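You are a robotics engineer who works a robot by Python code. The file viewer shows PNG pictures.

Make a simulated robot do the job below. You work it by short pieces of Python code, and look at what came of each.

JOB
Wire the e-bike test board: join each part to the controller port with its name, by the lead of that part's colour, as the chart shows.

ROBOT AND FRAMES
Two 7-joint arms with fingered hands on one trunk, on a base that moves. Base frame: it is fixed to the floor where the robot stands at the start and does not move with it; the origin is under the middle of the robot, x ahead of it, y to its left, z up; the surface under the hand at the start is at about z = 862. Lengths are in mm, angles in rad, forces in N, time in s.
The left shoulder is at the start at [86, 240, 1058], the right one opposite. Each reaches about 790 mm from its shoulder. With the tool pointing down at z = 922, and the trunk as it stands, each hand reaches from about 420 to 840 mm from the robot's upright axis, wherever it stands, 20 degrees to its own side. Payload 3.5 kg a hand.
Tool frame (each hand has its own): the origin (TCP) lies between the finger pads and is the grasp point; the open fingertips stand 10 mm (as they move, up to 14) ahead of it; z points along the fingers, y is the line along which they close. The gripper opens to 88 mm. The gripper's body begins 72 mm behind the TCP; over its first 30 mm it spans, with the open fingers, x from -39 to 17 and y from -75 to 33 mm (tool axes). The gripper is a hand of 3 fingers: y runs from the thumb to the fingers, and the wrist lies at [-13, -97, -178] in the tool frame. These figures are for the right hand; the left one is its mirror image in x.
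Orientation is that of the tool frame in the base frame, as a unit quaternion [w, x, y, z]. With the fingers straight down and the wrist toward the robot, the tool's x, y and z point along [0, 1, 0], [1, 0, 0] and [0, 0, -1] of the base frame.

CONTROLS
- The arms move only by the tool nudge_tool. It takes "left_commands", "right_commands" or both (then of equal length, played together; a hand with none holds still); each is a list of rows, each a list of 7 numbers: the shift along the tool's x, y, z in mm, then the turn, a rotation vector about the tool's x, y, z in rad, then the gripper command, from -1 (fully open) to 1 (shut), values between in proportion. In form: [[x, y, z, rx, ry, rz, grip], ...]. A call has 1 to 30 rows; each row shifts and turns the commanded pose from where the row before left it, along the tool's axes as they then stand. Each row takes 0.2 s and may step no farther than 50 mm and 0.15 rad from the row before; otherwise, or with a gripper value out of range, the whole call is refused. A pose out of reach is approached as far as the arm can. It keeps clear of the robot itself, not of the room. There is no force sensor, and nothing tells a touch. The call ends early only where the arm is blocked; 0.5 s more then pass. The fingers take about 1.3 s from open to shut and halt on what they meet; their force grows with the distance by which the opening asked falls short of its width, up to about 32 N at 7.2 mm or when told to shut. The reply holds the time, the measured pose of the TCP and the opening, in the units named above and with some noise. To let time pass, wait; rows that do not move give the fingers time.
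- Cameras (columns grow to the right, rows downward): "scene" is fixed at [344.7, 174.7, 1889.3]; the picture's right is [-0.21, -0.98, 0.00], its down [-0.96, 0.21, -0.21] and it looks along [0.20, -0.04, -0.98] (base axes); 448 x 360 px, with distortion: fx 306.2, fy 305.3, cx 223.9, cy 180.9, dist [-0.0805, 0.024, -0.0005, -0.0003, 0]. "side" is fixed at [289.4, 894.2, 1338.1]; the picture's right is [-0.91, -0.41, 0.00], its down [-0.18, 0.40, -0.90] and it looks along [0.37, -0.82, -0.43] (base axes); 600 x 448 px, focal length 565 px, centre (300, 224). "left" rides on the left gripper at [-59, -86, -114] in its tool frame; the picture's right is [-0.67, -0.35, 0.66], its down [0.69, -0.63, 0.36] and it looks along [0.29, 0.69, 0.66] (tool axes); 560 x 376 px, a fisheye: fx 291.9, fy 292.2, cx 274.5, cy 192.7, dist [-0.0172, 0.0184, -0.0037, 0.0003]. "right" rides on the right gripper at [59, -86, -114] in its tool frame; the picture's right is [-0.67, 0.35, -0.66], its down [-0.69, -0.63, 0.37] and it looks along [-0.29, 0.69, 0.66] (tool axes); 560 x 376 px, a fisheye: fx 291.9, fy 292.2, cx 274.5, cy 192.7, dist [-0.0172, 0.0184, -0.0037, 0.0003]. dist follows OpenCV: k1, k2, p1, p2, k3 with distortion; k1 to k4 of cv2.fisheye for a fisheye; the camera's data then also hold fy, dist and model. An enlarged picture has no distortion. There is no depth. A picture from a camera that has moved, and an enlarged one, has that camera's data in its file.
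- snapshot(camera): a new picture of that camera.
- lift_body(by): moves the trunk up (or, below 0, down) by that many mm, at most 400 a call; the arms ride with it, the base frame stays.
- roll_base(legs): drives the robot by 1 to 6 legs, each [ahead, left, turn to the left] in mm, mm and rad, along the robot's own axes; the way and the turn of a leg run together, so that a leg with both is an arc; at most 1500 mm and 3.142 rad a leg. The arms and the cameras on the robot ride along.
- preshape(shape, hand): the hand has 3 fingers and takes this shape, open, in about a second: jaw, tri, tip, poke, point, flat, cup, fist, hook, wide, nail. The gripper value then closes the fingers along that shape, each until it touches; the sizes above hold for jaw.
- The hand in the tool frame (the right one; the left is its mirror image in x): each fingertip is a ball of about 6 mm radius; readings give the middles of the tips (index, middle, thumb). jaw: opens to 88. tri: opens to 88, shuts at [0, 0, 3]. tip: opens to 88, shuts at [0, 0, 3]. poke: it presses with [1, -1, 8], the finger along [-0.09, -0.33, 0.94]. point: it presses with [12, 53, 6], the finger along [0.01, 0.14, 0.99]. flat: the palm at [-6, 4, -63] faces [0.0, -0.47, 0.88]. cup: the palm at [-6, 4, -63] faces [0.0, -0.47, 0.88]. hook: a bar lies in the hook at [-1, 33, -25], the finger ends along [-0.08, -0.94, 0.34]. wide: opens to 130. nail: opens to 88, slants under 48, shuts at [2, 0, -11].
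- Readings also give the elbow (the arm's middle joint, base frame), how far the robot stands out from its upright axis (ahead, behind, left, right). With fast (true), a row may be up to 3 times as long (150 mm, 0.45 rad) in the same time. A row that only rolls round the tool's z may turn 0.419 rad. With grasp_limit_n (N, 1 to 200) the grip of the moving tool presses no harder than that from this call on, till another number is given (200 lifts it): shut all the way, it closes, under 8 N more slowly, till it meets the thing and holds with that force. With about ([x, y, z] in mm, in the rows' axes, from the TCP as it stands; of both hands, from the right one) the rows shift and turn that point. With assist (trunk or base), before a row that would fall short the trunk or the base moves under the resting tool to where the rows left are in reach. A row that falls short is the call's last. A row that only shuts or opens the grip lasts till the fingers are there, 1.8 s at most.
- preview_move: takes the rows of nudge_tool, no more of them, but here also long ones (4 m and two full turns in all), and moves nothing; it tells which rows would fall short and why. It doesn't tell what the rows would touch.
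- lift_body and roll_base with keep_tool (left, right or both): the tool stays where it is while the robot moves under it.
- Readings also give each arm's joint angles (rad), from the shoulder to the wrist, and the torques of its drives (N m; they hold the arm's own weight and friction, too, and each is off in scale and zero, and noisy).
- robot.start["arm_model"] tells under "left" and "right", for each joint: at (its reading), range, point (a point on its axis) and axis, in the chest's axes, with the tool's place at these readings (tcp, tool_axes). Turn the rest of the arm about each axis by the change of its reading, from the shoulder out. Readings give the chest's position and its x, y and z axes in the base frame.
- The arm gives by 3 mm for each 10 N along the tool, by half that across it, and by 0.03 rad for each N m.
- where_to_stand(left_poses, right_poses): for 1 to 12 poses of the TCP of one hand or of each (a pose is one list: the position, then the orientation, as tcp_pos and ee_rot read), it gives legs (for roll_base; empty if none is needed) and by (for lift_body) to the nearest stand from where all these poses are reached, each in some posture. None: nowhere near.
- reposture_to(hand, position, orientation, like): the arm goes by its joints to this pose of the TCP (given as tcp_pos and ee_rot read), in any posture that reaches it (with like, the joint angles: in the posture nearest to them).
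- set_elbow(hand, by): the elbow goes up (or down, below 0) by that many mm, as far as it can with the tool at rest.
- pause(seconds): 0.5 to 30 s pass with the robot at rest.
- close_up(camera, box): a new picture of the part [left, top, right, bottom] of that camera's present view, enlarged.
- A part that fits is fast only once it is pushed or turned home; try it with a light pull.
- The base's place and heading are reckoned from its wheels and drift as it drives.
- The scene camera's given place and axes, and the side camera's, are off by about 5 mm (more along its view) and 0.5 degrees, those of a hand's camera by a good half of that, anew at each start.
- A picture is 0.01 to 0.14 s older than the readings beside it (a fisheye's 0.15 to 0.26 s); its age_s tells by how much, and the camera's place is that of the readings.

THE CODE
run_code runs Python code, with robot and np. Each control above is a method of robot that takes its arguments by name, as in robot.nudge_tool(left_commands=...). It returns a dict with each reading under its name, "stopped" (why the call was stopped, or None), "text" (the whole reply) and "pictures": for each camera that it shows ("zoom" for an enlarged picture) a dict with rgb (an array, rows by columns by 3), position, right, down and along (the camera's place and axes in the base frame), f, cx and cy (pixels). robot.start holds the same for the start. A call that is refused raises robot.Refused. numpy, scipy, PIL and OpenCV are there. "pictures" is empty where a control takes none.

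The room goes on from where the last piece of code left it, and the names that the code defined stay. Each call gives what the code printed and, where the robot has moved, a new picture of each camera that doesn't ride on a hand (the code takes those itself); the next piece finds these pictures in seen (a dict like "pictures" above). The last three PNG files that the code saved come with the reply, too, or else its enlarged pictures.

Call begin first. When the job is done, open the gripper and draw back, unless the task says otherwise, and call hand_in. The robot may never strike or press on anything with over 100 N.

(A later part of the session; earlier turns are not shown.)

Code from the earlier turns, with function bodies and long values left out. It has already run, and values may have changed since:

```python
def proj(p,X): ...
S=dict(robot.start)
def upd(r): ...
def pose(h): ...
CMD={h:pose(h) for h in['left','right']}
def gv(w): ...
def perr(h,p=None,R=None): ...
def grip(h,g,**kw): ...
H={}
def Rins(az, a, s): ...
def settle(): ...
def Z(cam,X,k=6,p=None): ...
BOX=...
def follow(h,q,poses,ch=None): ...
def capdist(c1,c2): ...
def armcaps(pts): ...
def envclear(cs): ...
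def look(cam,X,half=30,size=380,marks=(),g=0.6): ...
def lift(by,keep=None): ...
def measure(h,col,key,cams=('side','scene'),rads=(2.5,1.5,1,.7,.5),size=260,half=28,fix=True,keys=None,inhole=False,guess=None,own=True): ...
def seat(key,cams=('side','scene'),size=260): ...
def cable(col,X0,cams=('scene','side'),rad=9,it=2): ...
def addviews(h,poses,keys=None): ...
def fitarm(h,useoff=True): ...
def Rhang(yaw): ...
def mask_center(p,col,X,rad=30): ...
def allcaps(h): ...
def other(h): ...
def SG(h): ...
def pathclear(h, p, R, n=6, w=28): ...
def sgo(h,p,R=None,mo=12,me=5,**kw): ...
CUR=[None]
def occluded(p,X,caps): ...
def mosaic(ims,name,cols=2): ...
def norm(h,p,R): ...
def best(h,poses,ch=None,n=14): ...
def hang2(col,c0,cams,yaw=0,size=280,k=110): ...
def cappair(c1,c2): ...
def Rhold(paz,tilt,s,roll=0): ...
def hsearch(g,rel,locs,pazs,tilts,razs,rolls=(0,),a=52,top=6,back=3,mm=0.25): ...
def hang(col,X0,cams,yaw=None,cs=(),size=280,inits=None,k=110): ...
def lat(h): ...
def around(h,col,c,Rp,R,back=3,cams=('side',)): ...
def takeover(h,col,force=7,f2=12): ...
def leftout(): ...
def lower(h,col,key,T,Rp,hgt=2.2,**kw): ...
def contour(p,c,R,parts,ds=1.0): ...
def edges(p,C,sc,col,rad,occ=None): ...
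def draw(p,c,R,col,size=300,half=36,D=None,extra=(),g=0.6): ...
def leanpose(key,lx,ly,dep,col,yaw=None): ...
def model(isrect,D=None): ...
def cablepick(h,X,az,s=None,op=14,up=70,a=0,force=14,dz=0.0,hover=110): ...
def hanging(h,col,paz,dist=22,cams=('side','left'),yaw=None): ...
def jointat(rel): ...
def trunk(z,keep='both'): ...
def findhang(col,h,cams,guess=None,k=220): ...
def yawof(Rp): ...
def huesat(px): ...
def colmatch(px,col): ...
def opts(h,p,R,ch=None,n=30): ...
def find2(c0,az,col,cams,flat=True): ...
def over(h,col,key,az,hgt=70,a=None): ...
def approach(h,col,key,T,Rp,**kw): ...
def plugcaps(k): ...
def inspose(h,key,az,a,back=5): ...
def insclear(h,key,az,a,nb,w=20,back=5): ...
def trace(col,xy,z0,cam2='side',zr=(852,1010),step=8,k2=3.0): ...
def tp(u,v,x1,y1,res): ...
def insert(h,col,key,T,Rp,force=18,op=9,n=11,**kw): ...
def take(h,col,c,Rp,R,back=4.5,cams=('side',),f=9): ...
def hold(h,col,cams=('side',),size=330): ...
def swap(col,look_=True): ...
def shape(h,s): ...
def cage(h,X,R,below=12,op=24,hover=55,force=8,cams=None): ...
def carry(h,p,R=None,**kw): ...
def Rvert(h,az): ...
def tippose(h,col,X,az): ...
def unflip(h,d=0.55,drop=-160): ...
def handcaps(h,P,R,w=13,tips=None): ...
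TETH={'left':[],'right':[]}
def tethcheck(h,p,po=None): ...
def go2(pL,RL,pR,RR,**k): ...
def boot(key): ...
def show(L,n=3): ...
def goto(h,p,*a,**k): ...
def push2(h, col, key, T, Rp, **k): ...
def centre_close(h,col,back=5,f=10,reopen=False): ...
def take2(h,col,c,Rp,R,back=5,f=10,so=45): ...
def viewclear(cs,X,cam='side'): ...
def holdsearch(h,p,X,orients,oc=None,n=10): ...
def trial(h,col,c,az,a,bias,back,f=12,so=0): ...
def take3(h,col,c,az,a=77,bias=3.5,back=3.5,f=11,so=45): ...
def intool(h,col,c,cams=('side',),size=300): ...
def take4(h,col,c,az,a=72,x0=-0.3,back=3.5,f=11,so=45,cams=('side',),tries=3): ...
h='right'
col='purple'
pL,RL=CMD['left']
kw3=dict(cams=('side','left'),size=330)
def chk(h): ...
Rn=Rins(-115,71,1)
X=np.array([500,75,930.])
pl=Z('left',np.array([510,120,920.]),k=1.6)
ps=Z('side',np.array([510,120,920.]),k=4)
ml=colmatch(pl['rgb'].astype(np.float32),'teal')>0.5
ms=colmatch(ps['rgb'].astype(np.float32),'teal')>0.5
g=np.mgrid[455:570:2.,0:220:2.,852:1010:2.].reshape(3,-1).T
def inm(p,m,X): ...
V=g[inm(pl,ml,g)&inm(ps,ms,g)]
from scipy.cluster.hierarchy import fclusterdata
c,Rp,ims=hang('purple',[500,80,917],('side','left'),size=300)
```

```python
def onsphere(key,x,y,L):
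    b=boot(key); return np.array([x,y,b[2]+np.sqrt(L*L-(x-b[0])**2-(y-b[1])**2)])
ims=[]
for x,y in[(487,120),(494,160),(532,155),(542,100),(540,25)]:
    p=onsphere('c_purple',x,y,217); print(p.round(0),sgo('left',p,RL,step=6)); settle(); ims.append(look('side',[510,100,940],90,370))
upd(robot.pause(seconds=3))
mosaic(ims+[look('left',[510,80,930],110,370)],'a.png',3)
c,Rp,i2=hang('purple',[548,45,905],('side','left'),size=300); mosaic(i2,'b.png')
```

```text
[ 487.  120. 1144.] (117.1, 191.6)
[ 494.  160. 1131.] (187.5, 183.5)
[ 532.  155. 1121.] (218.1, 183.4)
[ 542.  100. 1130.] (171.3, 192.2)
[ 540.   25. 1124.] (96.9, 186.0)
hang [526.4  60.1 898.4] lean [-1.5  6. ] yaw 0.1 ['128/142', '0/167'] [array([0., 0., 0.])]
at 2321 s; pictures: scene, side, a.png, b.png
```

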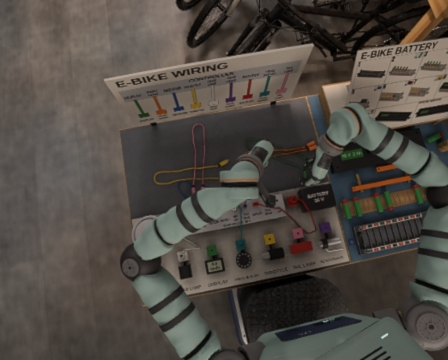

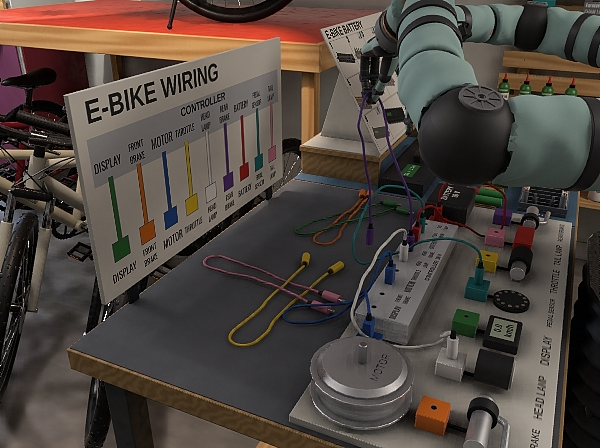

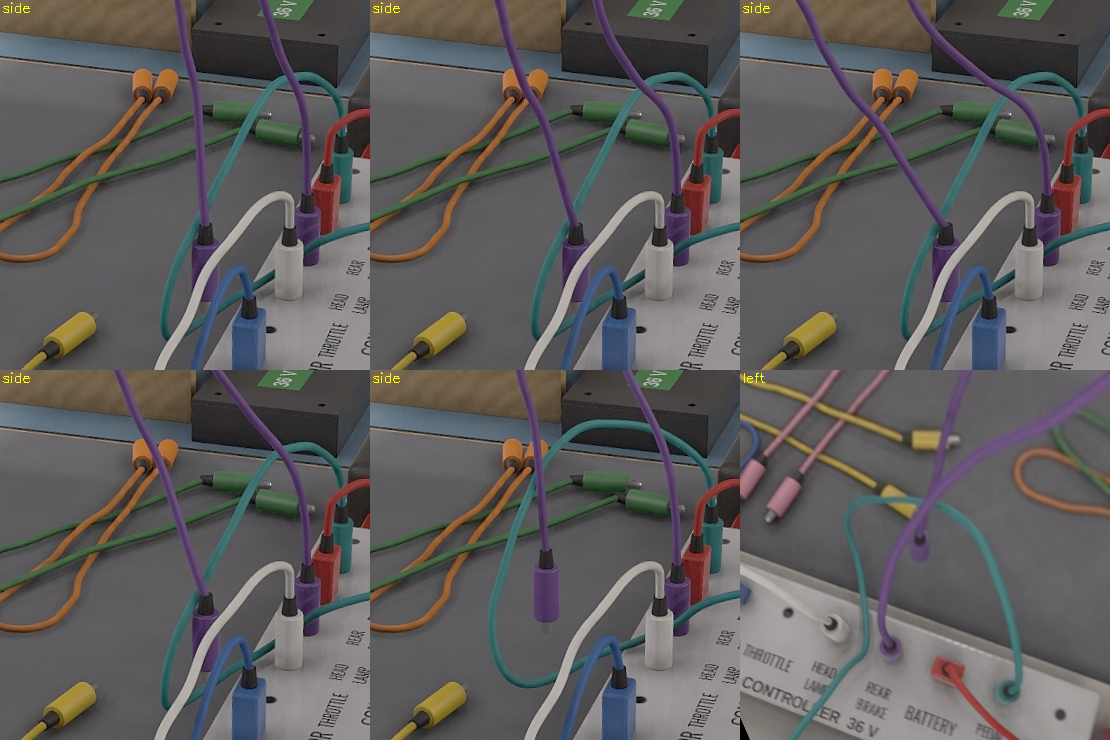

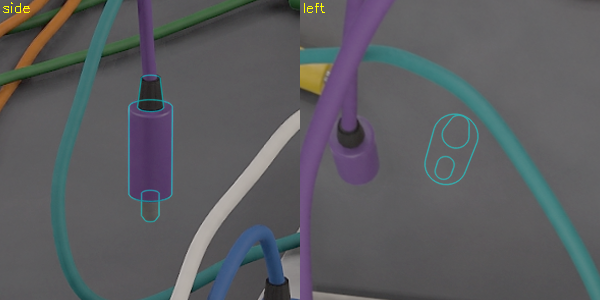

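```python
b=boot('c_purple')
for paz in (50,30,10):
  for rl in(-10,15):
    R=Rhold(paz,0,1,rl); ps=[(np.array(p,float),R) for p in[(590,60,1095),(648,75,1022),(725,73,1058)]]
    f=follow('left',S['left_joint angles'],ps); print(paz,rl,[(round(o[0],2),round(o[1],1)) for o in f],f[-1][2].round(2),f[-1][3][3].round(0),round(capdist(handcaps('left',*ps[-1],4)+armcaps(f[-1][3]),allcaps('right'))),round(envclear(handcaps('left',*ps[-1],4))))
print(RL.round(2))
```

```text
50 -10 [(np.float64(0.8), np.float64(0.0)), (np.float64(0.96), np.float64(0.0)), (np.float64(0.69), np.float64(0.0))] [ 1.56  0.49 -0.74  0.72  1.67 -1.21  0.06] [ 374.  264. 1155.] 194 39
50 15 [(np.float64(0.81), np.float64(0.0)), (np.float64(0.79), np.float64(0.0)), (np.float64(0.36), np.float64(71.8))] [ 1.72  0.34 -0.75  0.43  1.66 -1.71  0.22] [ 374.  205. 1191.] 178 23
30 -10 [(np.float64(0.87), np.float64(0.0)), (np.float64(0.96), np.float64(0.0)), (np.float64(0.0), np.float64(20.8))] [ 1.77  0.29 -0.51  0.03  1.91 -1.43 -0.66] [ 371.  191. 1207.] 226 44
30 15 [(np.float64(0.71), np.float64(0.0)), (np.float64(0.62), np.float64(0.0)), (np.float64(0.11), np.float64(79.2))] [ 1.81  0.25 -0.59  0.14  1.65 -1.73 -0.28] [ 367.  172. 1213.] 204 31
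10 -10 [(np.float64(0.64), np.float64(0.0)), (np.float64(0.68), np.float64(0.0)), (np.float64(0.0), np.float64(67.3))] [ 1.76  0.31 -0.28  0.03  1.87 -1.74 -0.82] [ 372.  201. 1210.] 223 35
10 15 [(np.float64(0.6), np.float64(0.0)), (np.float64(0.16), np.float64(1.0)), (np.float64(0.0), np.float64(115.6))] [ 1.86  0.24 -0.38  0.03  1.5  -1.81 -0.64] [ 364.  172. 1231.] 208 27
[[ 0.64  0.75  0.14]
 [ 0.77 -0.64 -0.11]
 [ 0.01  0.17 -0.98]]
at 2321 s; pictures: none, as the robot has not moved
```

```python
def ray_(az,el,L): return b+L*np.array([np.cos(np.radians(az))*np.cos(np.radians(el)),np.sin(np.radians(az))*np.cos(np.radians(el)),np.sin(np.radians(el))])
R45=Rhold(45,0,1,-10)
print(sgo('left',ray_(5,45,214),R45,step=6)); print(sgo('left',ray_(20,25,214),R45,step=6)); settle()
ims=[look('side',[560,110,960],150,460)]; seat('c_purple',cams=('side',))
for L in(226,238,250):
    TETH['left']=[(b,L+1)]; goto('left',ray_(20,25,L),step=2,quiet=True); settle(); ims.append(look('side',[560,110,960],150,460)); seat('c_purple',cams=('side',))
mosaic(ims,'a.png',4)
```

```text
(113.4, 156.2)
(195.3, 124.7)
c_purple shoulder-hole [ 0.1   0.04 -1.  ] lean [-1.   3.6] ['67/144']
c_purple shoulder-hole [ 0.06  0.02 -0.91] lean [-1.1  3.2] ['82/144']
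c_purple shoulder-hole [ 0.06  0.01 -0.58] lean [-0.   0.4] ['13/141']
c_purple shoulder-hole [ 0.   -0.    0.68] lean [-0.3 -0.1] ['11/142']
at 2336 s; pictures: scene, side, a.png
```

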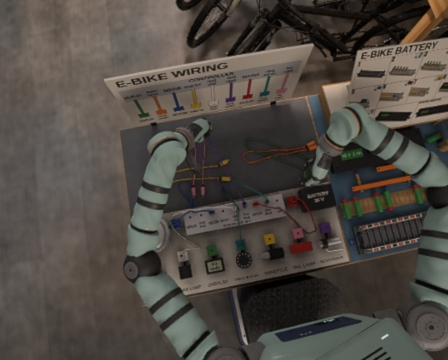

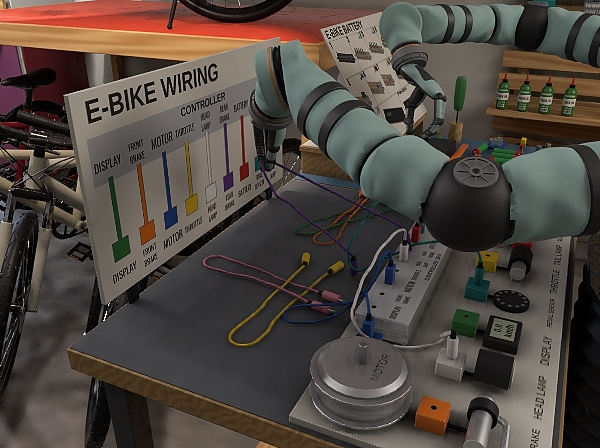

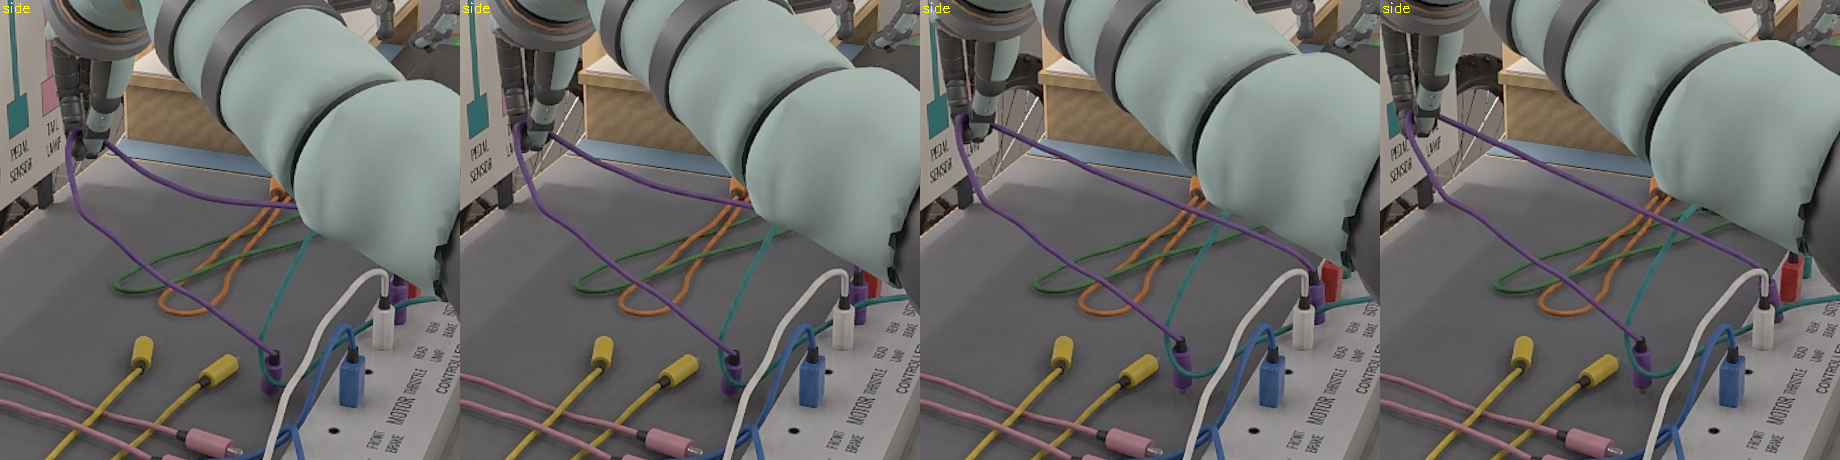

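```python
X=H['c_purple']+[0,0,20]
mosaic([look('side',X,35,450),look('right',X,45,450),look('scene',X,45,450),look('left',pose('left')[0],45,450)],'a.png',4)
print(perr('left'),S['left_fingertips'],S['left_elbow'])
```

```text
(array([ 1.39,  2.05, -1.12]), array([0., 0., 0.])) [[-8.3, 2.8, 2.1], [7.5, -3.4, 0.5], [-1.3, -1.4, 2.3]] [335.2, 377.5, 1119.9]
at 2336 s; pictures: a.png
```

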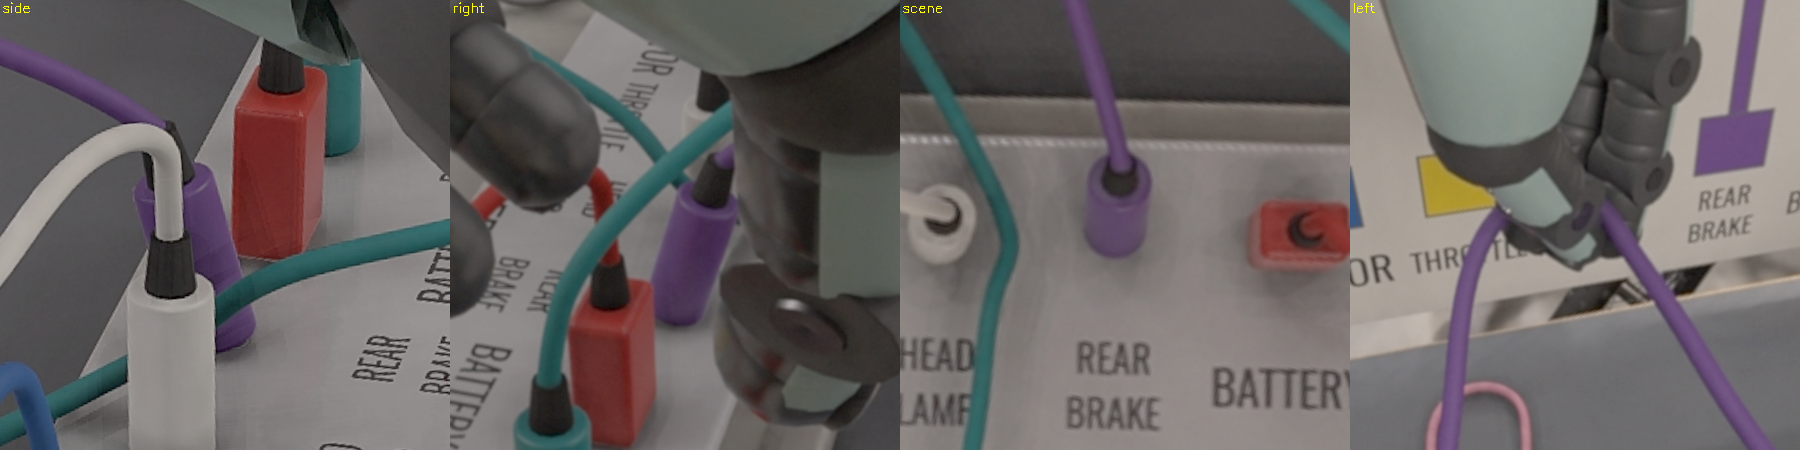

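```python
goto('left',ray_(20,25,222),step=4,quiet=True); upd(robot.pause(seconds=1.5))
i1=seat('c_purple',cams=('side','scene'),size=400)
mosaic(i1+[look('right',X,45,400),look('side',[560,110,960],150,460)],'a.png',4)
```

```text
c_purple shoulder-hole [0.24 0.05 1.55] lean [-5.  -1.2] ['65/142', '36/96']
at 2339 s; pictures: scene, side, a.png
```

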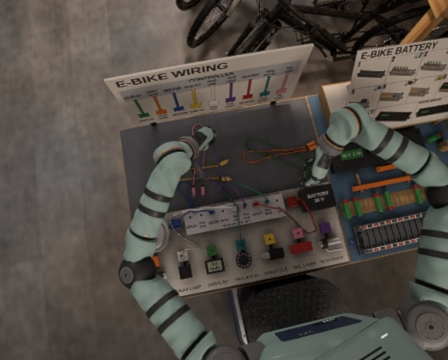

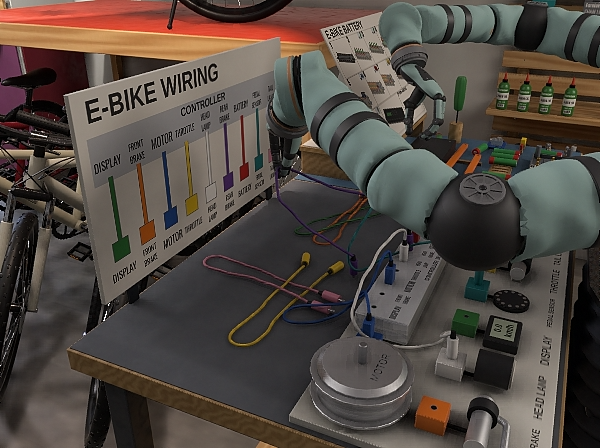

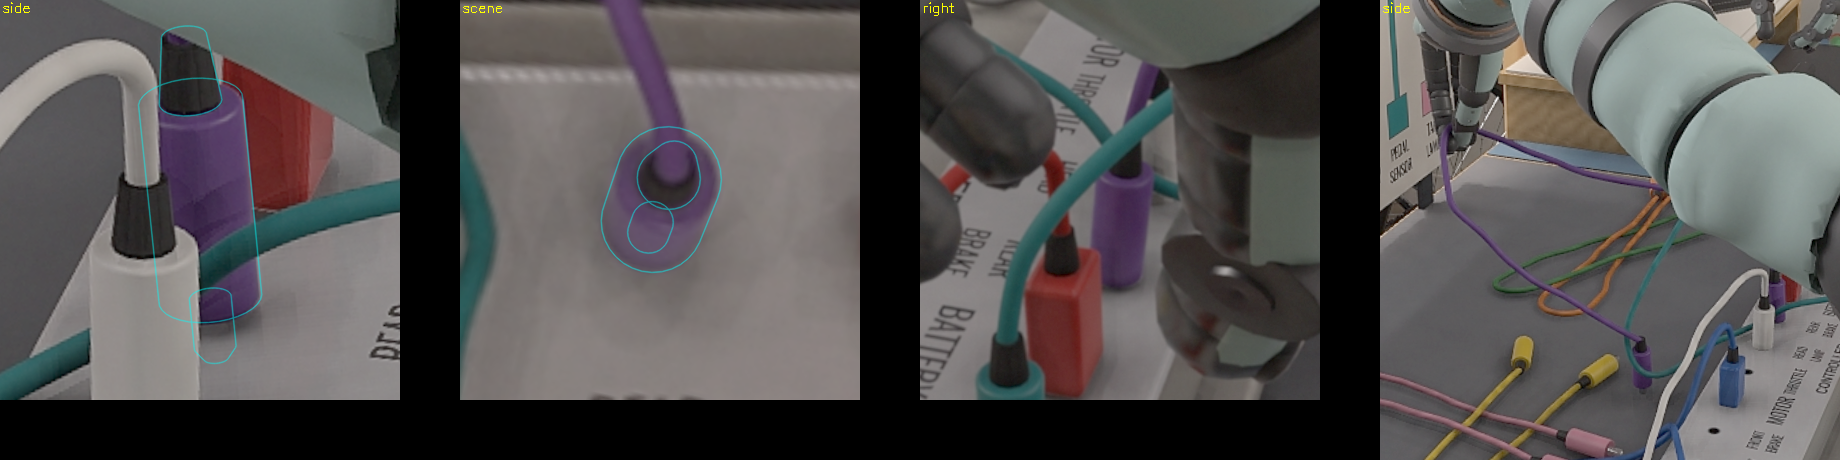

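```python
TETH['left']=[(b,221)]
print(sgo('right',[470,-130,1050],step=12))
print(sgo('left',ray_(8,45,212),RL,step=6)); ims=[]
for x,y in[(510,60),(478,38),(455,34)]:
    p=onsphere('c_purple',x,y,217); print(p.round(0),sgo('left',p,RL,step=5)); upd(robot.pause(seconds=1.5)); ims+=[look('side',[470,70,940],70,370),look('left',[470,70,930],70,370)]
mosaic(ims[::2]+ims[1::2],'a.png',3); print(S['left_joint angles'],S['left_elbow'])
```

```text
(256.0, 60.2)
(230.7, 121.4)
[ 510.   60. 1141.] (165.7, 170.4)
[ 478.   38. 1144.] (136.3, 190.9)
[ 455.   34. 1145.] (126.7, 188.0)
[1.62, 0.993, -0.843, 2.094, 1.768, -1.562, 1.272] [327.5, 393.0, 1209.7]
at 2358 s; pictures: scene, side, a.png
```

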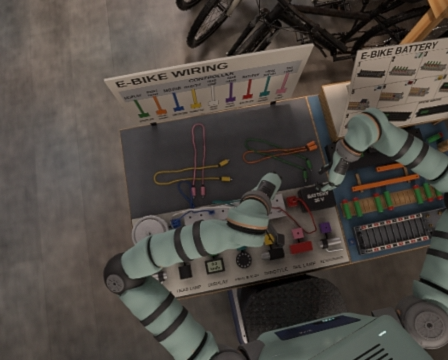

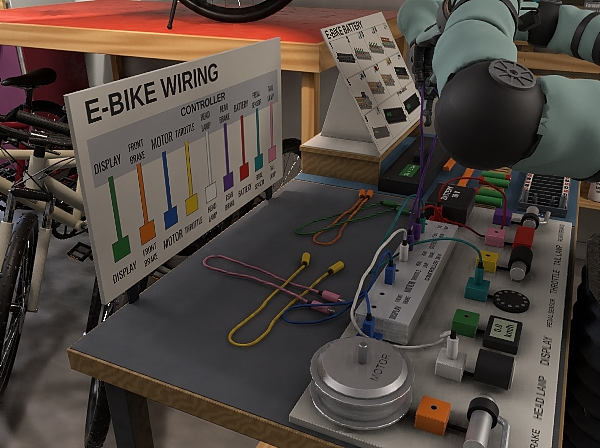

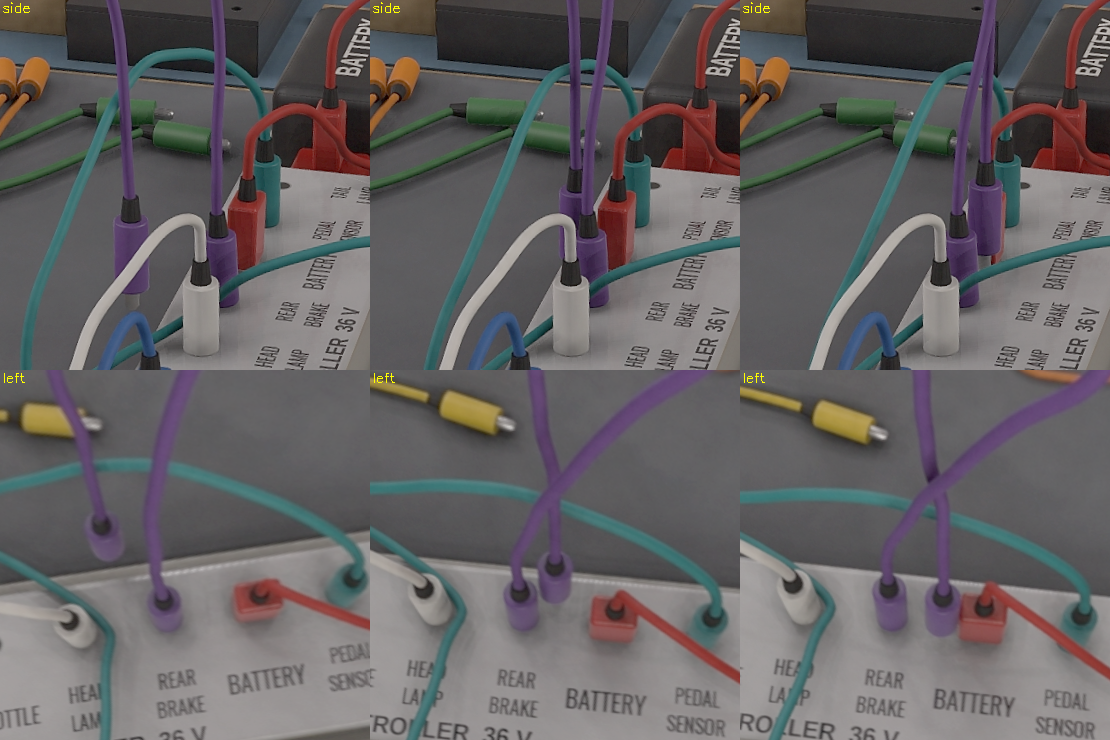

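```python
for (x,y) in[(395,45),(375,40),(350,40)]:
  for paz in(10,-15):
    R=Rhold(paz,0,1,-10); p=onsphere('c_purple',x,y,217); f=follow('left',S['left_joint angles'],[(p,R)])[0]; cl=handcaps('left',p,R,4)+armcaps(f[3])
    X=p+[28*np.cos(np.radians(paz+15)),28*np.sin(np.radians(paz+15)),-210]
    print((x,y),paz,'L',round(f[0],2),round(f[1],1),f[2].round(1),f[3][3].round(0),'view',round(viewclear(cl,X)),X.round(0))
    if paz==10:
      for az in(-105,-130,-155,-180):
        Rr=Rins(az,71,1); fr=follow('right',S['right_joint angles'],[(X+[0,0,4],Rr)])[0]; cr=handcaps('right',X+[0,0,4],Rr,26)+armcaps(fr[3])
        print('    ',az,round(fr[0],2),round(fr[1],1),'cap',round(capdist(cl,cr)),'env',round(envclear(cr)),'strand',round(capdist(cr,[(b,p,2)])))
```

```text
(395, 45) 10 L 0.4 0.0 [ 1.4  1.  -0.6  2.1  2.2 -1.5  0.4] [ 317.  415. 1161.] view 12 [420.  57. 929.]
     -105 0.91 0.0 cap 53 env -1 strand 9
     -130 0.84 0.0 cap 44 env 4 strand 10
     -155 0.65 0.0 cap 35 env 10 strand 9
     -180 0.11 0.0 cap 24 env 12 strand 7
(395, 45) -15 L 0.29 0.0 [ 1.4  0.9 -0.6  1.9  2.6 -1.7  0. ] [ 337.  382. 1141.] view -1 [423.  45. 929.]
(375, 40) 10 L 0.35 0.0 [ 1.4  1.  -0.6  2.2  2.2 -1.4  0.5] [ 314.  418. 1160.] view 7 [400.  52. 922.]
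     -105 0.91 0.0 cap 53 env 18 strand 15
     -130 0.76 0.0 cap 44 env 19 strand 20
     -155 0.56 0.0 cap 35 env 19 strand 21
     -180 0.11 0.0 cap 24 env 17 strand 19
(375, 40) -15 L 0.33 0.0 [ 1.4  0.9 -0.6  1.9  2.5 -1.7  0.1] [ 334.  387. 1137.] view -9 [403.  40. 922.]
(350, 40) 10 L 0.24 0.0 [ 1.4  1.  -0.6  2.3  2.1 -1.4  0.5] [ 308.  425. 1157.] view 2 [375.  52. 910.]
     -105 0.84 0.0 cap 53 env 8 strand 16
     -130 0.67 0.0 cap 44 env 9 strand 25
     -155 0.48 0.0 cap 35 env 13 strand 27
     -180 0.13 0.0 cap 24 env 15 strand 29
(350, 40) -15 L 0.37 0.0 [ 1.3  0.9 -0.6  2.1  2.5 -1.6  0.1] [ 328.  396. 1132.] view -14 [378.  40. 910.]
at 2358 s; pictures: none, as the robot has not moved
```

```python
R0_=Rhold(0,0,1,-10); ims=[]
for x,y in[(435,50),(405,45),(375,42)]:
    p=onsphere('c_purple',x,y,217); print(p.round(0),sgo('left',p,R0_,step=5,astep=0.07)); upd(robot.pause(seconds=1.5)); ims+=[look('side',[420,60,940],70,370),look('left',[420,60,930],80,370)]
mosaic(ims[::2]+ims[1::2],'a.png',3); print(S['left_joint angles'],S['left_elbow'])
```

```text
[ 435.   50. 1147.] (126.8, 172.4)
[ 405.   45. 1142.] (132.4, 170.8)
[ 375.   42. 1132.] (132.2, 172.0)
[1.363, 0.967, -0.586, 2.072, 2.33, -1.491, 0.281] [321.0, 413.4, 1148.3]
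at 2370 s; pictures: scene, side, a.png
```

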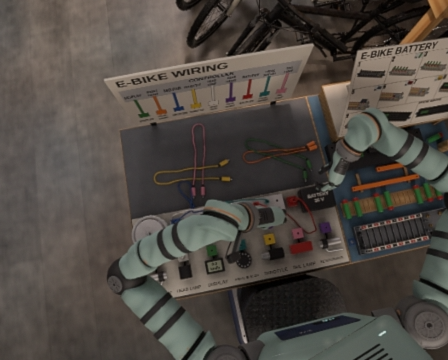

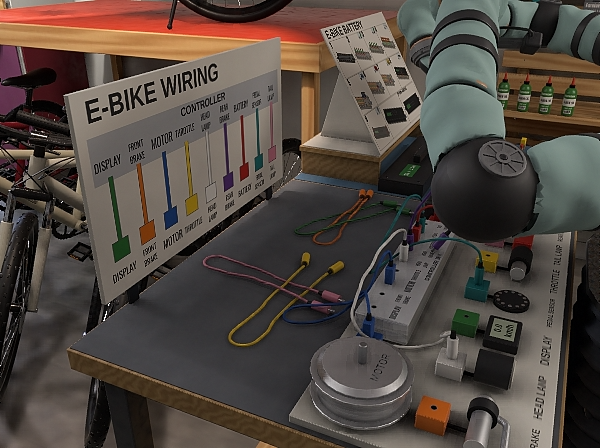

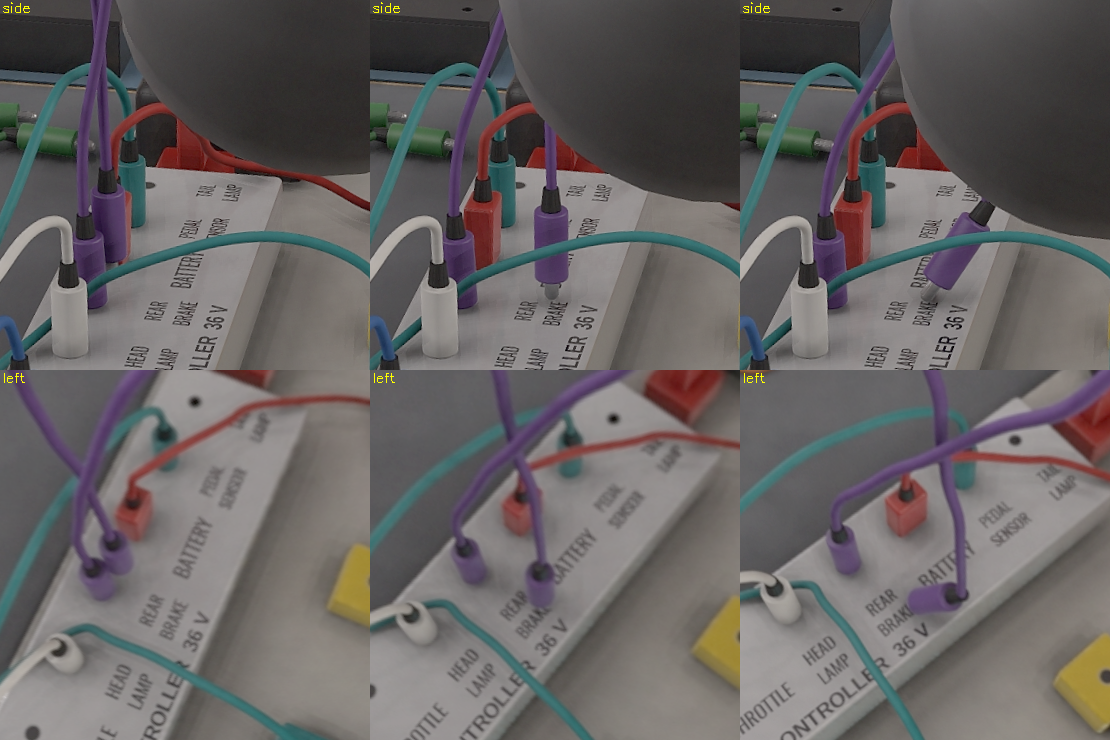

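```python
TETH['left']=[(b,228)]
p=onsphere('c_purple',392,42,226); print(p.round(0),sgo('left',p,R0_,step=3)); upd(robot.pause(seconds=2.5))
seat('c_purple',cams=('side',))
c,Rp,ims=hang('purple',[412,56,923],('side','left'),size=300)
mosaic(ims+[look('side',[420,60,940],70,370),look('left',[420,60,960],100,370)],'a.png',4)
```

```text
[ 392.   42. 1147.] (132.5, 172.7)
c_purple shoulder-hole [ 0.02 -0.03  1.29] lean [0.5 1.1] ['87/142']
hang [413.7  54.1 923.7] lean [0.5 1.4] yaw 0.0 ['109/145', '99/155'] [array([-0.1, -3.2,  1. ])]
at 2376 s; pictures: scene, side, a.png
```

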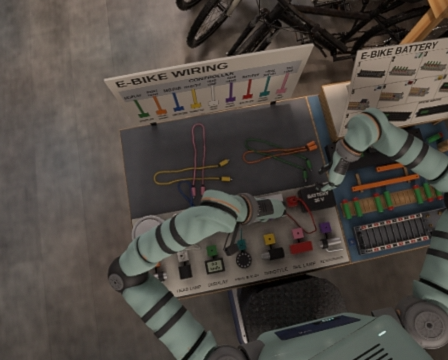

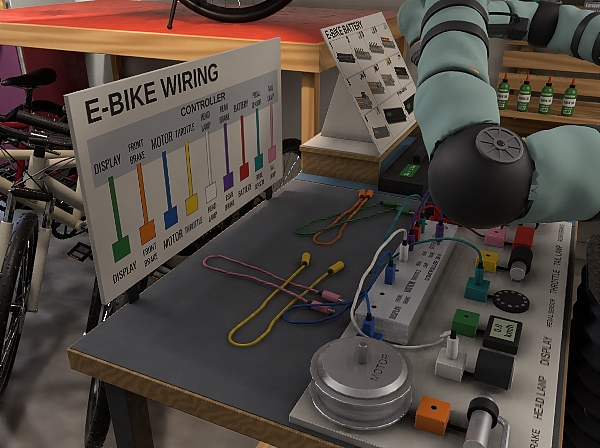

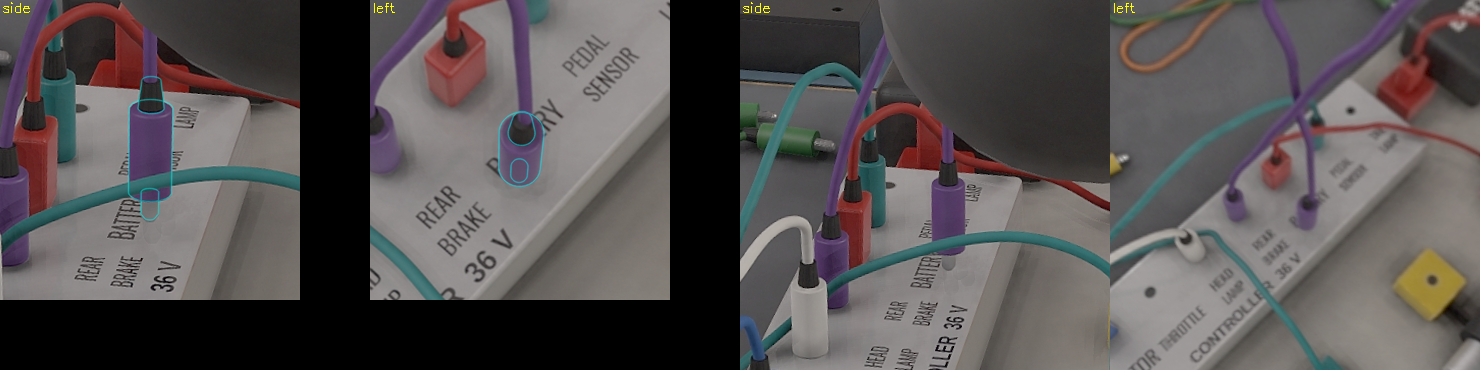

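```python
Rr=Rins(-145,71,1); grip('right',gv(26))
print(sgo('right',[400,-80,1055],Rr,step=12)); print(sgo('right',[368,10,1000],Rr,step=10)); settle()
ims=take4('right','purple',c,-145,a=71,so=38)
mosaic(ims,'a.png',6); print(S['right_joint angles'])
```

```text
(75.9, 72.3)
(35.1, 91.5)
(36.0, 32.2)
hang [412.1  58.7 926.3] lean [-0.2  2. ] yaw 0.0 ['102/145', '71/134'] [array([-0.4,  0.7,  0.6])]
 in tool [-1.2  6.1  3.3] at tips [-1.3  6.1  3. ]
hang [412.3  57.4 925.8] lean [0.1 1.1] yaw 180.0 ['108/145', '63/136'] [array([-1.1,  0.3,  0.1])]
 in tool [-0.5 -0.3  5.2] at tips [-1.2 -0.4  3. ]
x0 -0.3 y [  5.4   7.3 -11.6] w 4.3
hold [413.   56.7 924.7] a=75 side=-1 lat [ 1.5  2.8 -2.5] tips along [-0.9 -4. ] radial [11.8  9.8] opp 119 w 4.3 ['52/134', '85/145'] sh [0.5 1.  0. ]
[1.484, 0.703, -1.314, 1.848, -1.651, 0.963, 1.911]
at 2398 s; pictures: scene, side, a.png
```

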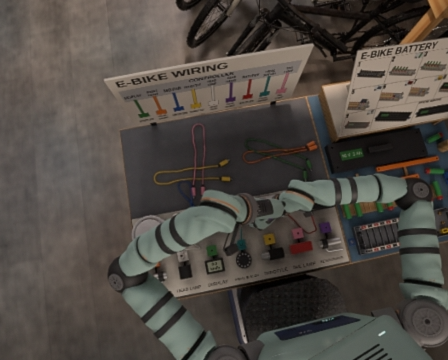

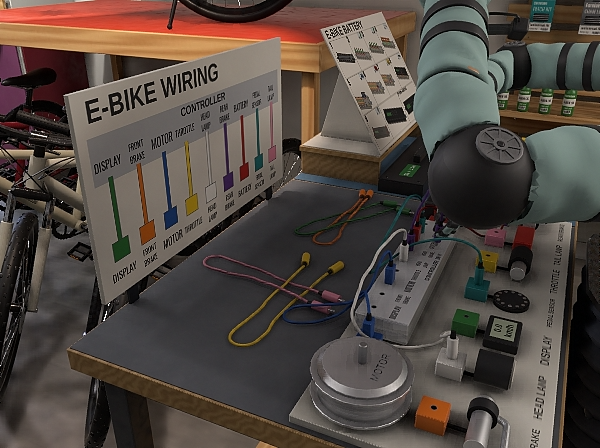

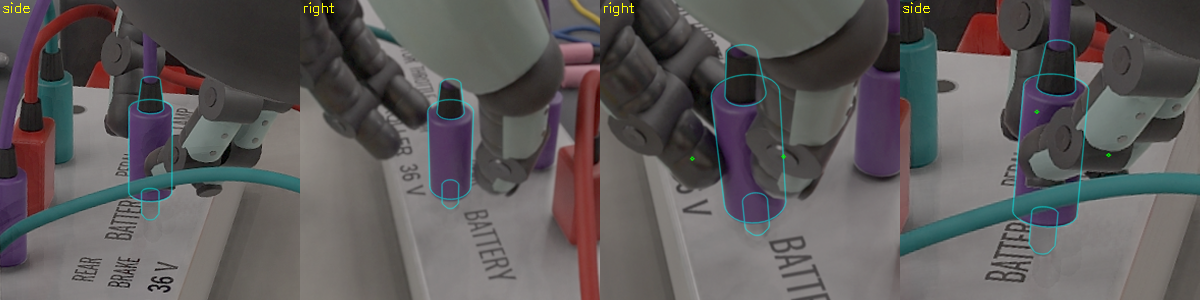

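```python
key='p_purple'; print(H[key],BOX)
W=[((500,15,1130),30,(385,20,1010),-130),((490,-60,1090),45,(345,-90,1020),-120),((470,-90,1045),50,(315,-175,1000),-110),((470,-95,1000),50,(325,-170,905),-110)]
wl=[(np.array(w[0],float),Rhold(w[1],0,1,-10)) for w in W]; wr=[tippose(h,col,w[2],w[3]) for w in W]
fl=follow('left',S['left_joint angles'],wl); fr=follow('right',S['right_joint angles'],wr)
for i in range(len(W)):
    cl=handcaps('left',*wl[i],4)+armcaps(fl[i][3]); cr=handcaps('right',*wr[i],8)+armcaps(fr[i][3])
    print(i,'L',round(fl[i][0],2),round(fl[i][1],1),fl[i][3][3].round(0),'R',round(fr[i][0],2),round(fr[i][1],1),'c %.0f d %.0f'%(np.linalg.norm(wl[i][0]-b),np.linalg.norm(wl[i][0]-wr[i][0])),'cap',round(capdist(cl,cr)),'env',round(envclear(cl)),round(envclear(cr[6:])),'view',round(viewclear(cl,H[key]+[0,0,15])))
mosaic([look('scene',[380,-120,900],130,600),look('side',[380,-120,920],110,600)],'a.png')
```

```text
[ 329.55 -166.12  885.  ] {'table': ([240, -900, 0], [830, 465, 850.6]), 'board': ([255, -230, 0], [495, 460, 862]), 'ctrl': ([398, -52, 0], [478, 285, 896.4]), 'motor': ([375, 340, 0], [488, 452, 912]), 'shaft': ([424, 390, 0], [436, 402, 937]), 'batt': ([390, -215, 0], [472, -104, 907]), 'parts': ([265, -215, 0], [325, 445, 900]), 'socks': ([315, -185, 0], [360, 425, 884.5]), 'chart': ([800, -175, 0], [835, 390, 1182]), 'poster': ([590, -700, 0], [830, -275, 1150]), 'next': ([200, -900, 0], [830, -240, 900]), 'c_white': ([np.float64(447.69975210740967), np.float64(109.97007322721434), 0], [np.float64(459.69975210740967), np.float64(122.97007322721434), np.float64(927.0730685851134)]), 'a_c_white': ([np.float64(451.69975210740967), np.float64(114.47007322721434), 0], [np.float64(455.69975210740967), np.float64(118.47007322721434), np.float64(952.0730685851134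)]), 'c_blue': ([np.float64(449.42413176480346), np.float64(180.0864085500712), 0], [np.float64(461.42413176480346), np.float64(197.0864085500712), np.float64(927.0677464254691)]), 'a_c_blue': ([np.float64(453.42413176480346), np.float64(186.5864085500712), 0], [np.float64(457.42413176480346), np.float64(190.5864085500712), np.float64(952.0677464254691)]), 'p_blue': ([np.float64(442.4644501506517), np.float64(304.5680586201241), 0], [np.float64(454.4644501506517), np.float64(321.5680586201241), np.float64(915.0141961331427)]), 'a_p_blue': ([np.float64(446.4644501506517), np.float64(311.0680586201241), 0], [np.float64(450.4644501506517), np.float64(315.0680586201241), np.float64(940.0141961331427)]), 'p_white': ([np.float64(335.1466960358074), np.float64(303.17924803041313), 0], [np.float64(347.1466960358074), np.float64(316.17924803041313), np.float64(915.0212874064181)]), 'a_p_white': ([np.float64(339.1466960358074), np.float64(307.67924803041313), 0], [np.float64(343.1466960358074), np.float64(311.67924803041313), np.float64(940.0212874064181)]), 'c_red': ([np.float64(445.92569100446985), np.float64(35.86870274204438), 0], [np.float64(457.92569100446985), np.float64(52.86870274204438), np.float64(927.0814492428605)]), 'a_c_red': ([np.float64(449.92569100446985), np.float64(42.36870274204438), 0], [np.float64(453.92569100446985), np.float64(46.36870274204438), np.float64(952.0814492428605)]), 'p_red': ([np.float64(432.8819238889675), np.float64(-88.0878669562073), 0], [np.float64(444.8819238889675), np.float64(-71.0878669562073), np.float64(915.0733791841162)]), 'a_p_red': ([np.float64(436.8819238889675), np.float64(-81.5878669562073), 0], [np.float64(440.8819238889675), np.float64(-77.5878669562073), np.float64(940.0733791841162)]), 'c_teal': ([np.float64(445.04329805715423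), np.float64(1.8981449411935483), 0], [np.float64(457.04329805715423), np.float64(14.898144941193548), np.float64(927.0639093077675)]), 'a_c_teal': ([np.float64(449.04329805715423), np.float64(6.398144941193548), 0], [np.float64(453.04329805715423), np.float64(10.398144941193548), np.float64(952.0639093077675)]), 'p_teal': ([np.float64(330.50958084188596), np.float64(112.87595360362964), 0], [np.float64(342.50958084188596), np.float64(125.87595360362964), np.float64(914.9804726592173)]), 'a_p_teal': ([np.float64(334.50958084188596), np.float64(117.37595360362964), 0], [np.float64(338.50958084188596), np.float64(121.37595360362964), np.float64(939.9804726592173)]), 'c_purple': ([np.float64(446.7974183866191), np.float64(73.95687439399639), 0], [np.float64(458.7974183866191), np.float64(86.95687439399639), np.float64(927.0619235969341)]), 'a_c_purple': ([np.float64(450.7974183866191), np.float64(78.45687439399639), 0], [np.float64(454.7974183866191), np.float64(82.45687439399639), np.float64(952.0619235969341)])}
0 L 0.58 0.0 [ 344.  369. 1167.] R 0.65 0.0 c 213 d 150 cap 31 env 172 104 view -6
1 L 0.66 0.0 [ 366.  312. 1172.] R 0.45 0.0 c 214 d 157 cap 53 env 143 139 view 19
2 L 0.61 0.0 [ 372.  284. 1155.] R 0.34 0.0 c 205 d 182 cap 89 env 96 120 view 15
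3 L 0.61 0.0 [ 370.  281. 1125.] R 0.35 0.0 c 189 d 180 cap 83 env 54 25 view -8
at 2398 s; pictures: a.png
```

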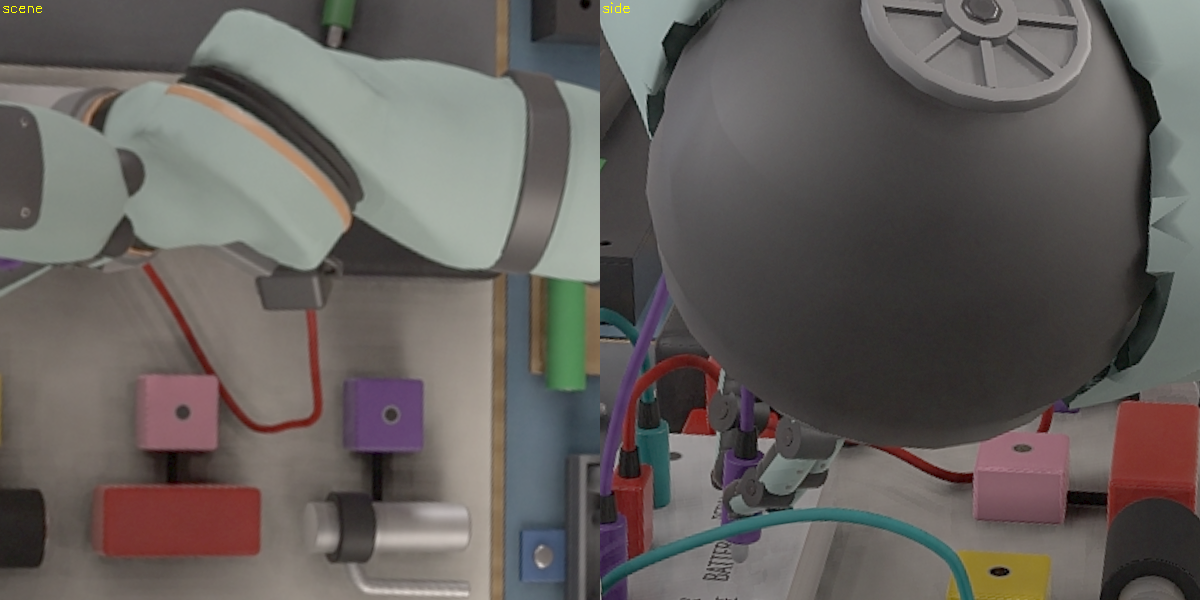

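```python
TETH['left']=[(b,227),('other',215)]; TETH['right']=[('other',215)]
goto('right',CMD['right'][0]+[-3,-3,25],step=6,quiet=True)
for i in range(3):
    go2(*wl[i],*wr[i],step=7); settle(); chk(h)
ims=hold(h,col,size=300)
mosaic(ims+[look('left',[420,-60,960],150,500),look('right',H[key]+[0,0,40],100,500)],'a.png',4)
```

```text
Traceback (most recent call last):
  File "code300", line 4, in <module>
    go2(*wl[i],*wr[i],step=7); settle(); chk(h)
    ~~~^^^^^^^^^^^^^^^^^^^^^^
  File "code227", line 10, in go2
    def go2(pL,RL,pR,RR,**k): tethcheck('left',pL,np.array(pR,float)); tethcheck('right',pR,np.array(pL,float)); return go20(pL,RL,pR,RR,**k)
                                                                                                                        ~~~~^^^^^^^^^^^^^^^^^
  File "code212", line 12, in go2
    if dm<mo or em<5: raise Bad('too near %s %s'%(dm,em))
                      ^^^^^^^^^^^^^^^^^^^^^^^^^^^^^^^^^^^
Bad: too near -4.479650998081283 46.386912415245845
at 2400 s; pictures: scene, side
```

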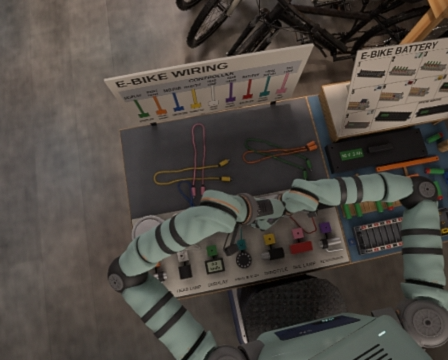

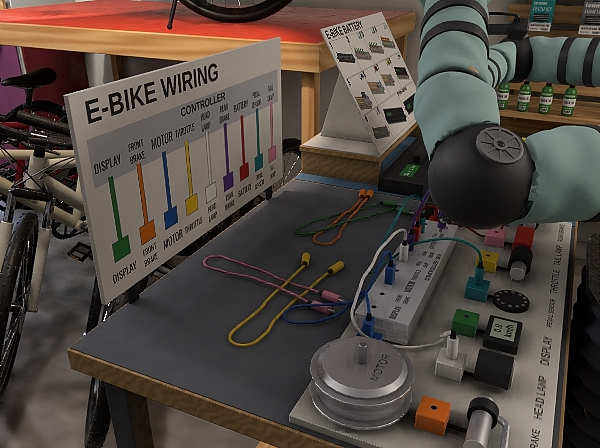

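```python
print(sgo('left',[490,65,1135],Rhold(20,0,1,-10),step=6)); chk(h)
for i in range(3):
    go2(*wl[i],*wr[i],step=7); settle(); chk(h)
ims=hold(h,col,size=300)
mosaic(ims+[look('left',[420,-60,960],150,500),look('right',H[key]+[0,0,40],100,500)],'a.png',4)
```

```text
(19.7, 176.2)
w 3.1 [  4.7   7.5 -11.1]
go2 31 47 0.0 4.8 [3.7 0.3]
w 4.8 [  4.7   7.5 -10.8]
go2 40 110 0.0 4.1 [3.6 1.2]
w 4.6 [  4.7   8.9 -10.8]
go2 60 106 0.0 4.6 [4.8 2.1]
w 4.6 [  4.7   8.9 -11.2]
hold [ 312.5 -174.6 1018.8] a=72 side=-2 lat [ 0.8  4.8 -0.8] tips along [-2.3 -5.4] radial [10.6 11.5] opp 108 w 4.6 ['63/136', '0/158'] sh [0.7 1.2 0.1]
at 2417 s; pictures: scene, side, a.png
```

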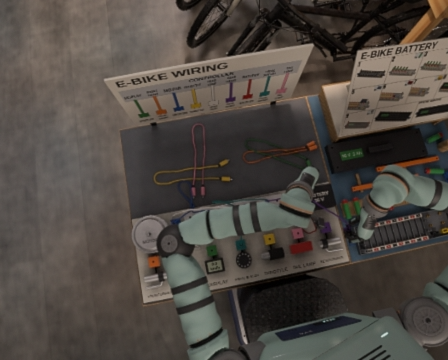

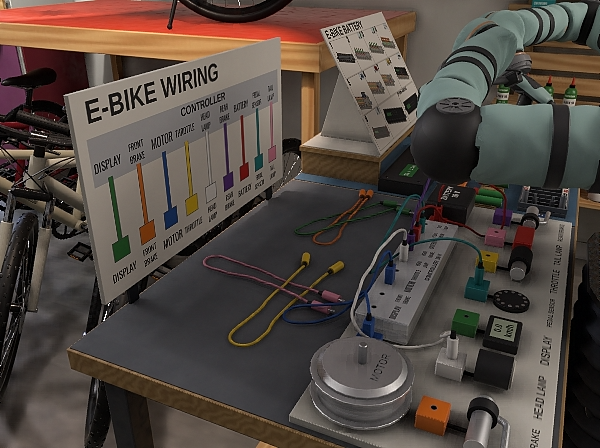

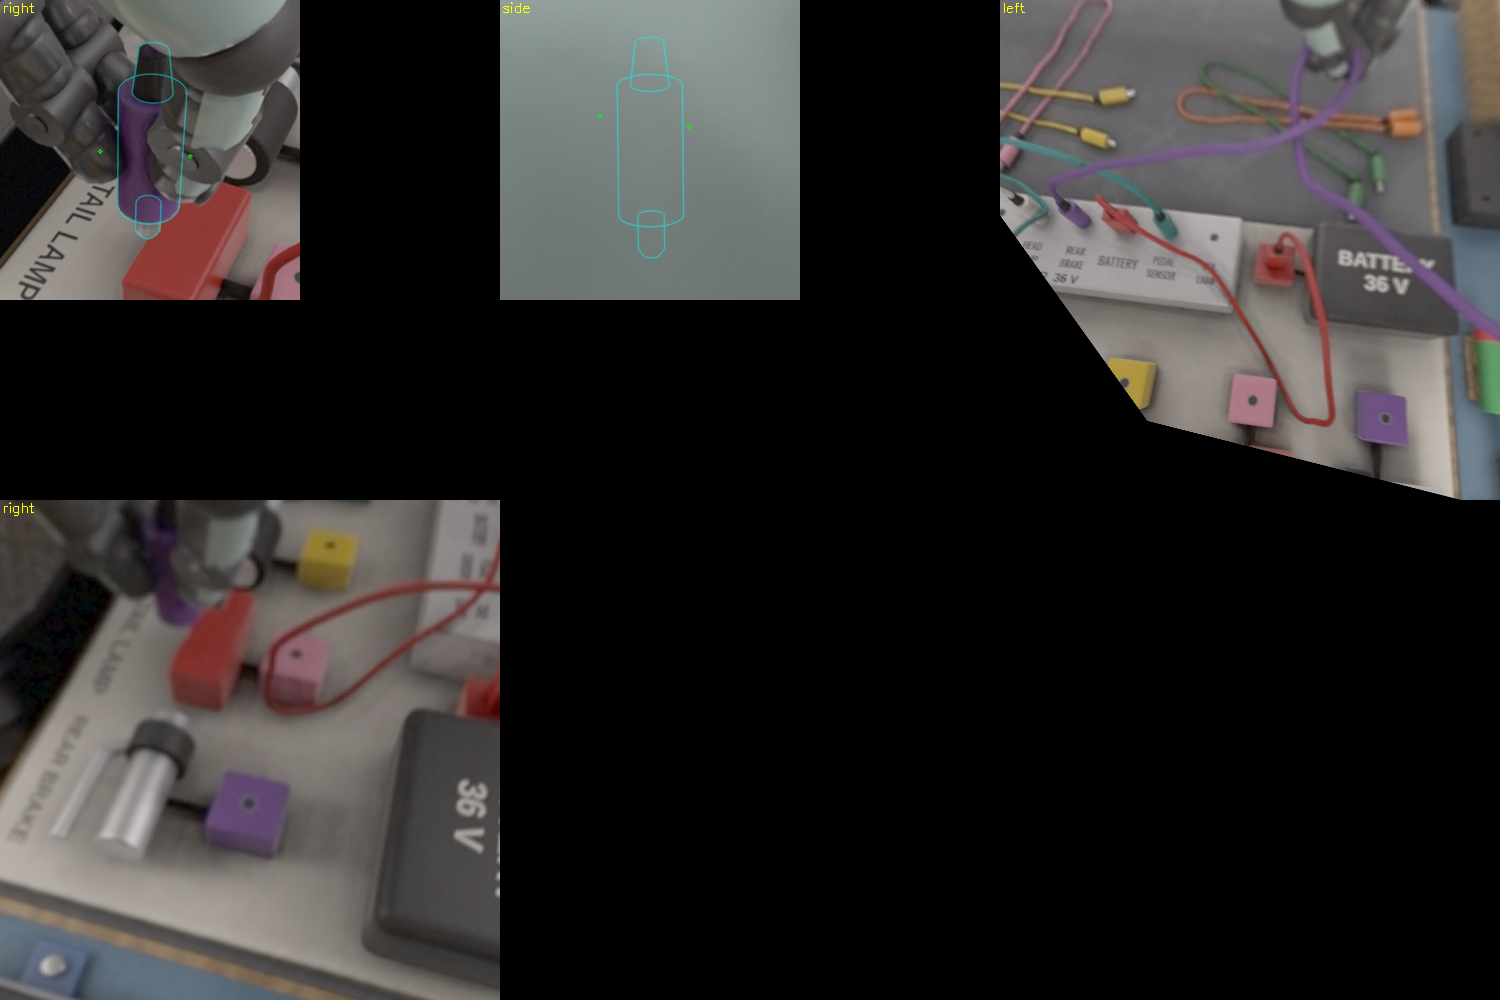

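```python
go2(np.array([452,-100,1045.]),wl[2][1],*tippose(h,col,H[key]+[0,0,18],-110),step=5); settle(); chk(h)
CUR[0]=key
T,Rp,ims=measure(h,col,key,**kw3)
mosaic(ims,'a.png',3)
```

```text
go2 73 26 0.0 3.3 [4.1 1.3]
w 3.3 [  4.7   8.3 -11.2]
tip [-0.1  0.8 18.8] lean [1.2 3.3] 54/135 101/155 21/225 a=76 ct [1.5 1.7 5.6] sh [2.1 1.9 0.6][2, 0] w 3.3 err [ 0.1 -0.1 -1.5] tq 8.3
at 2422 s; pictures: scene, side, a.png
```

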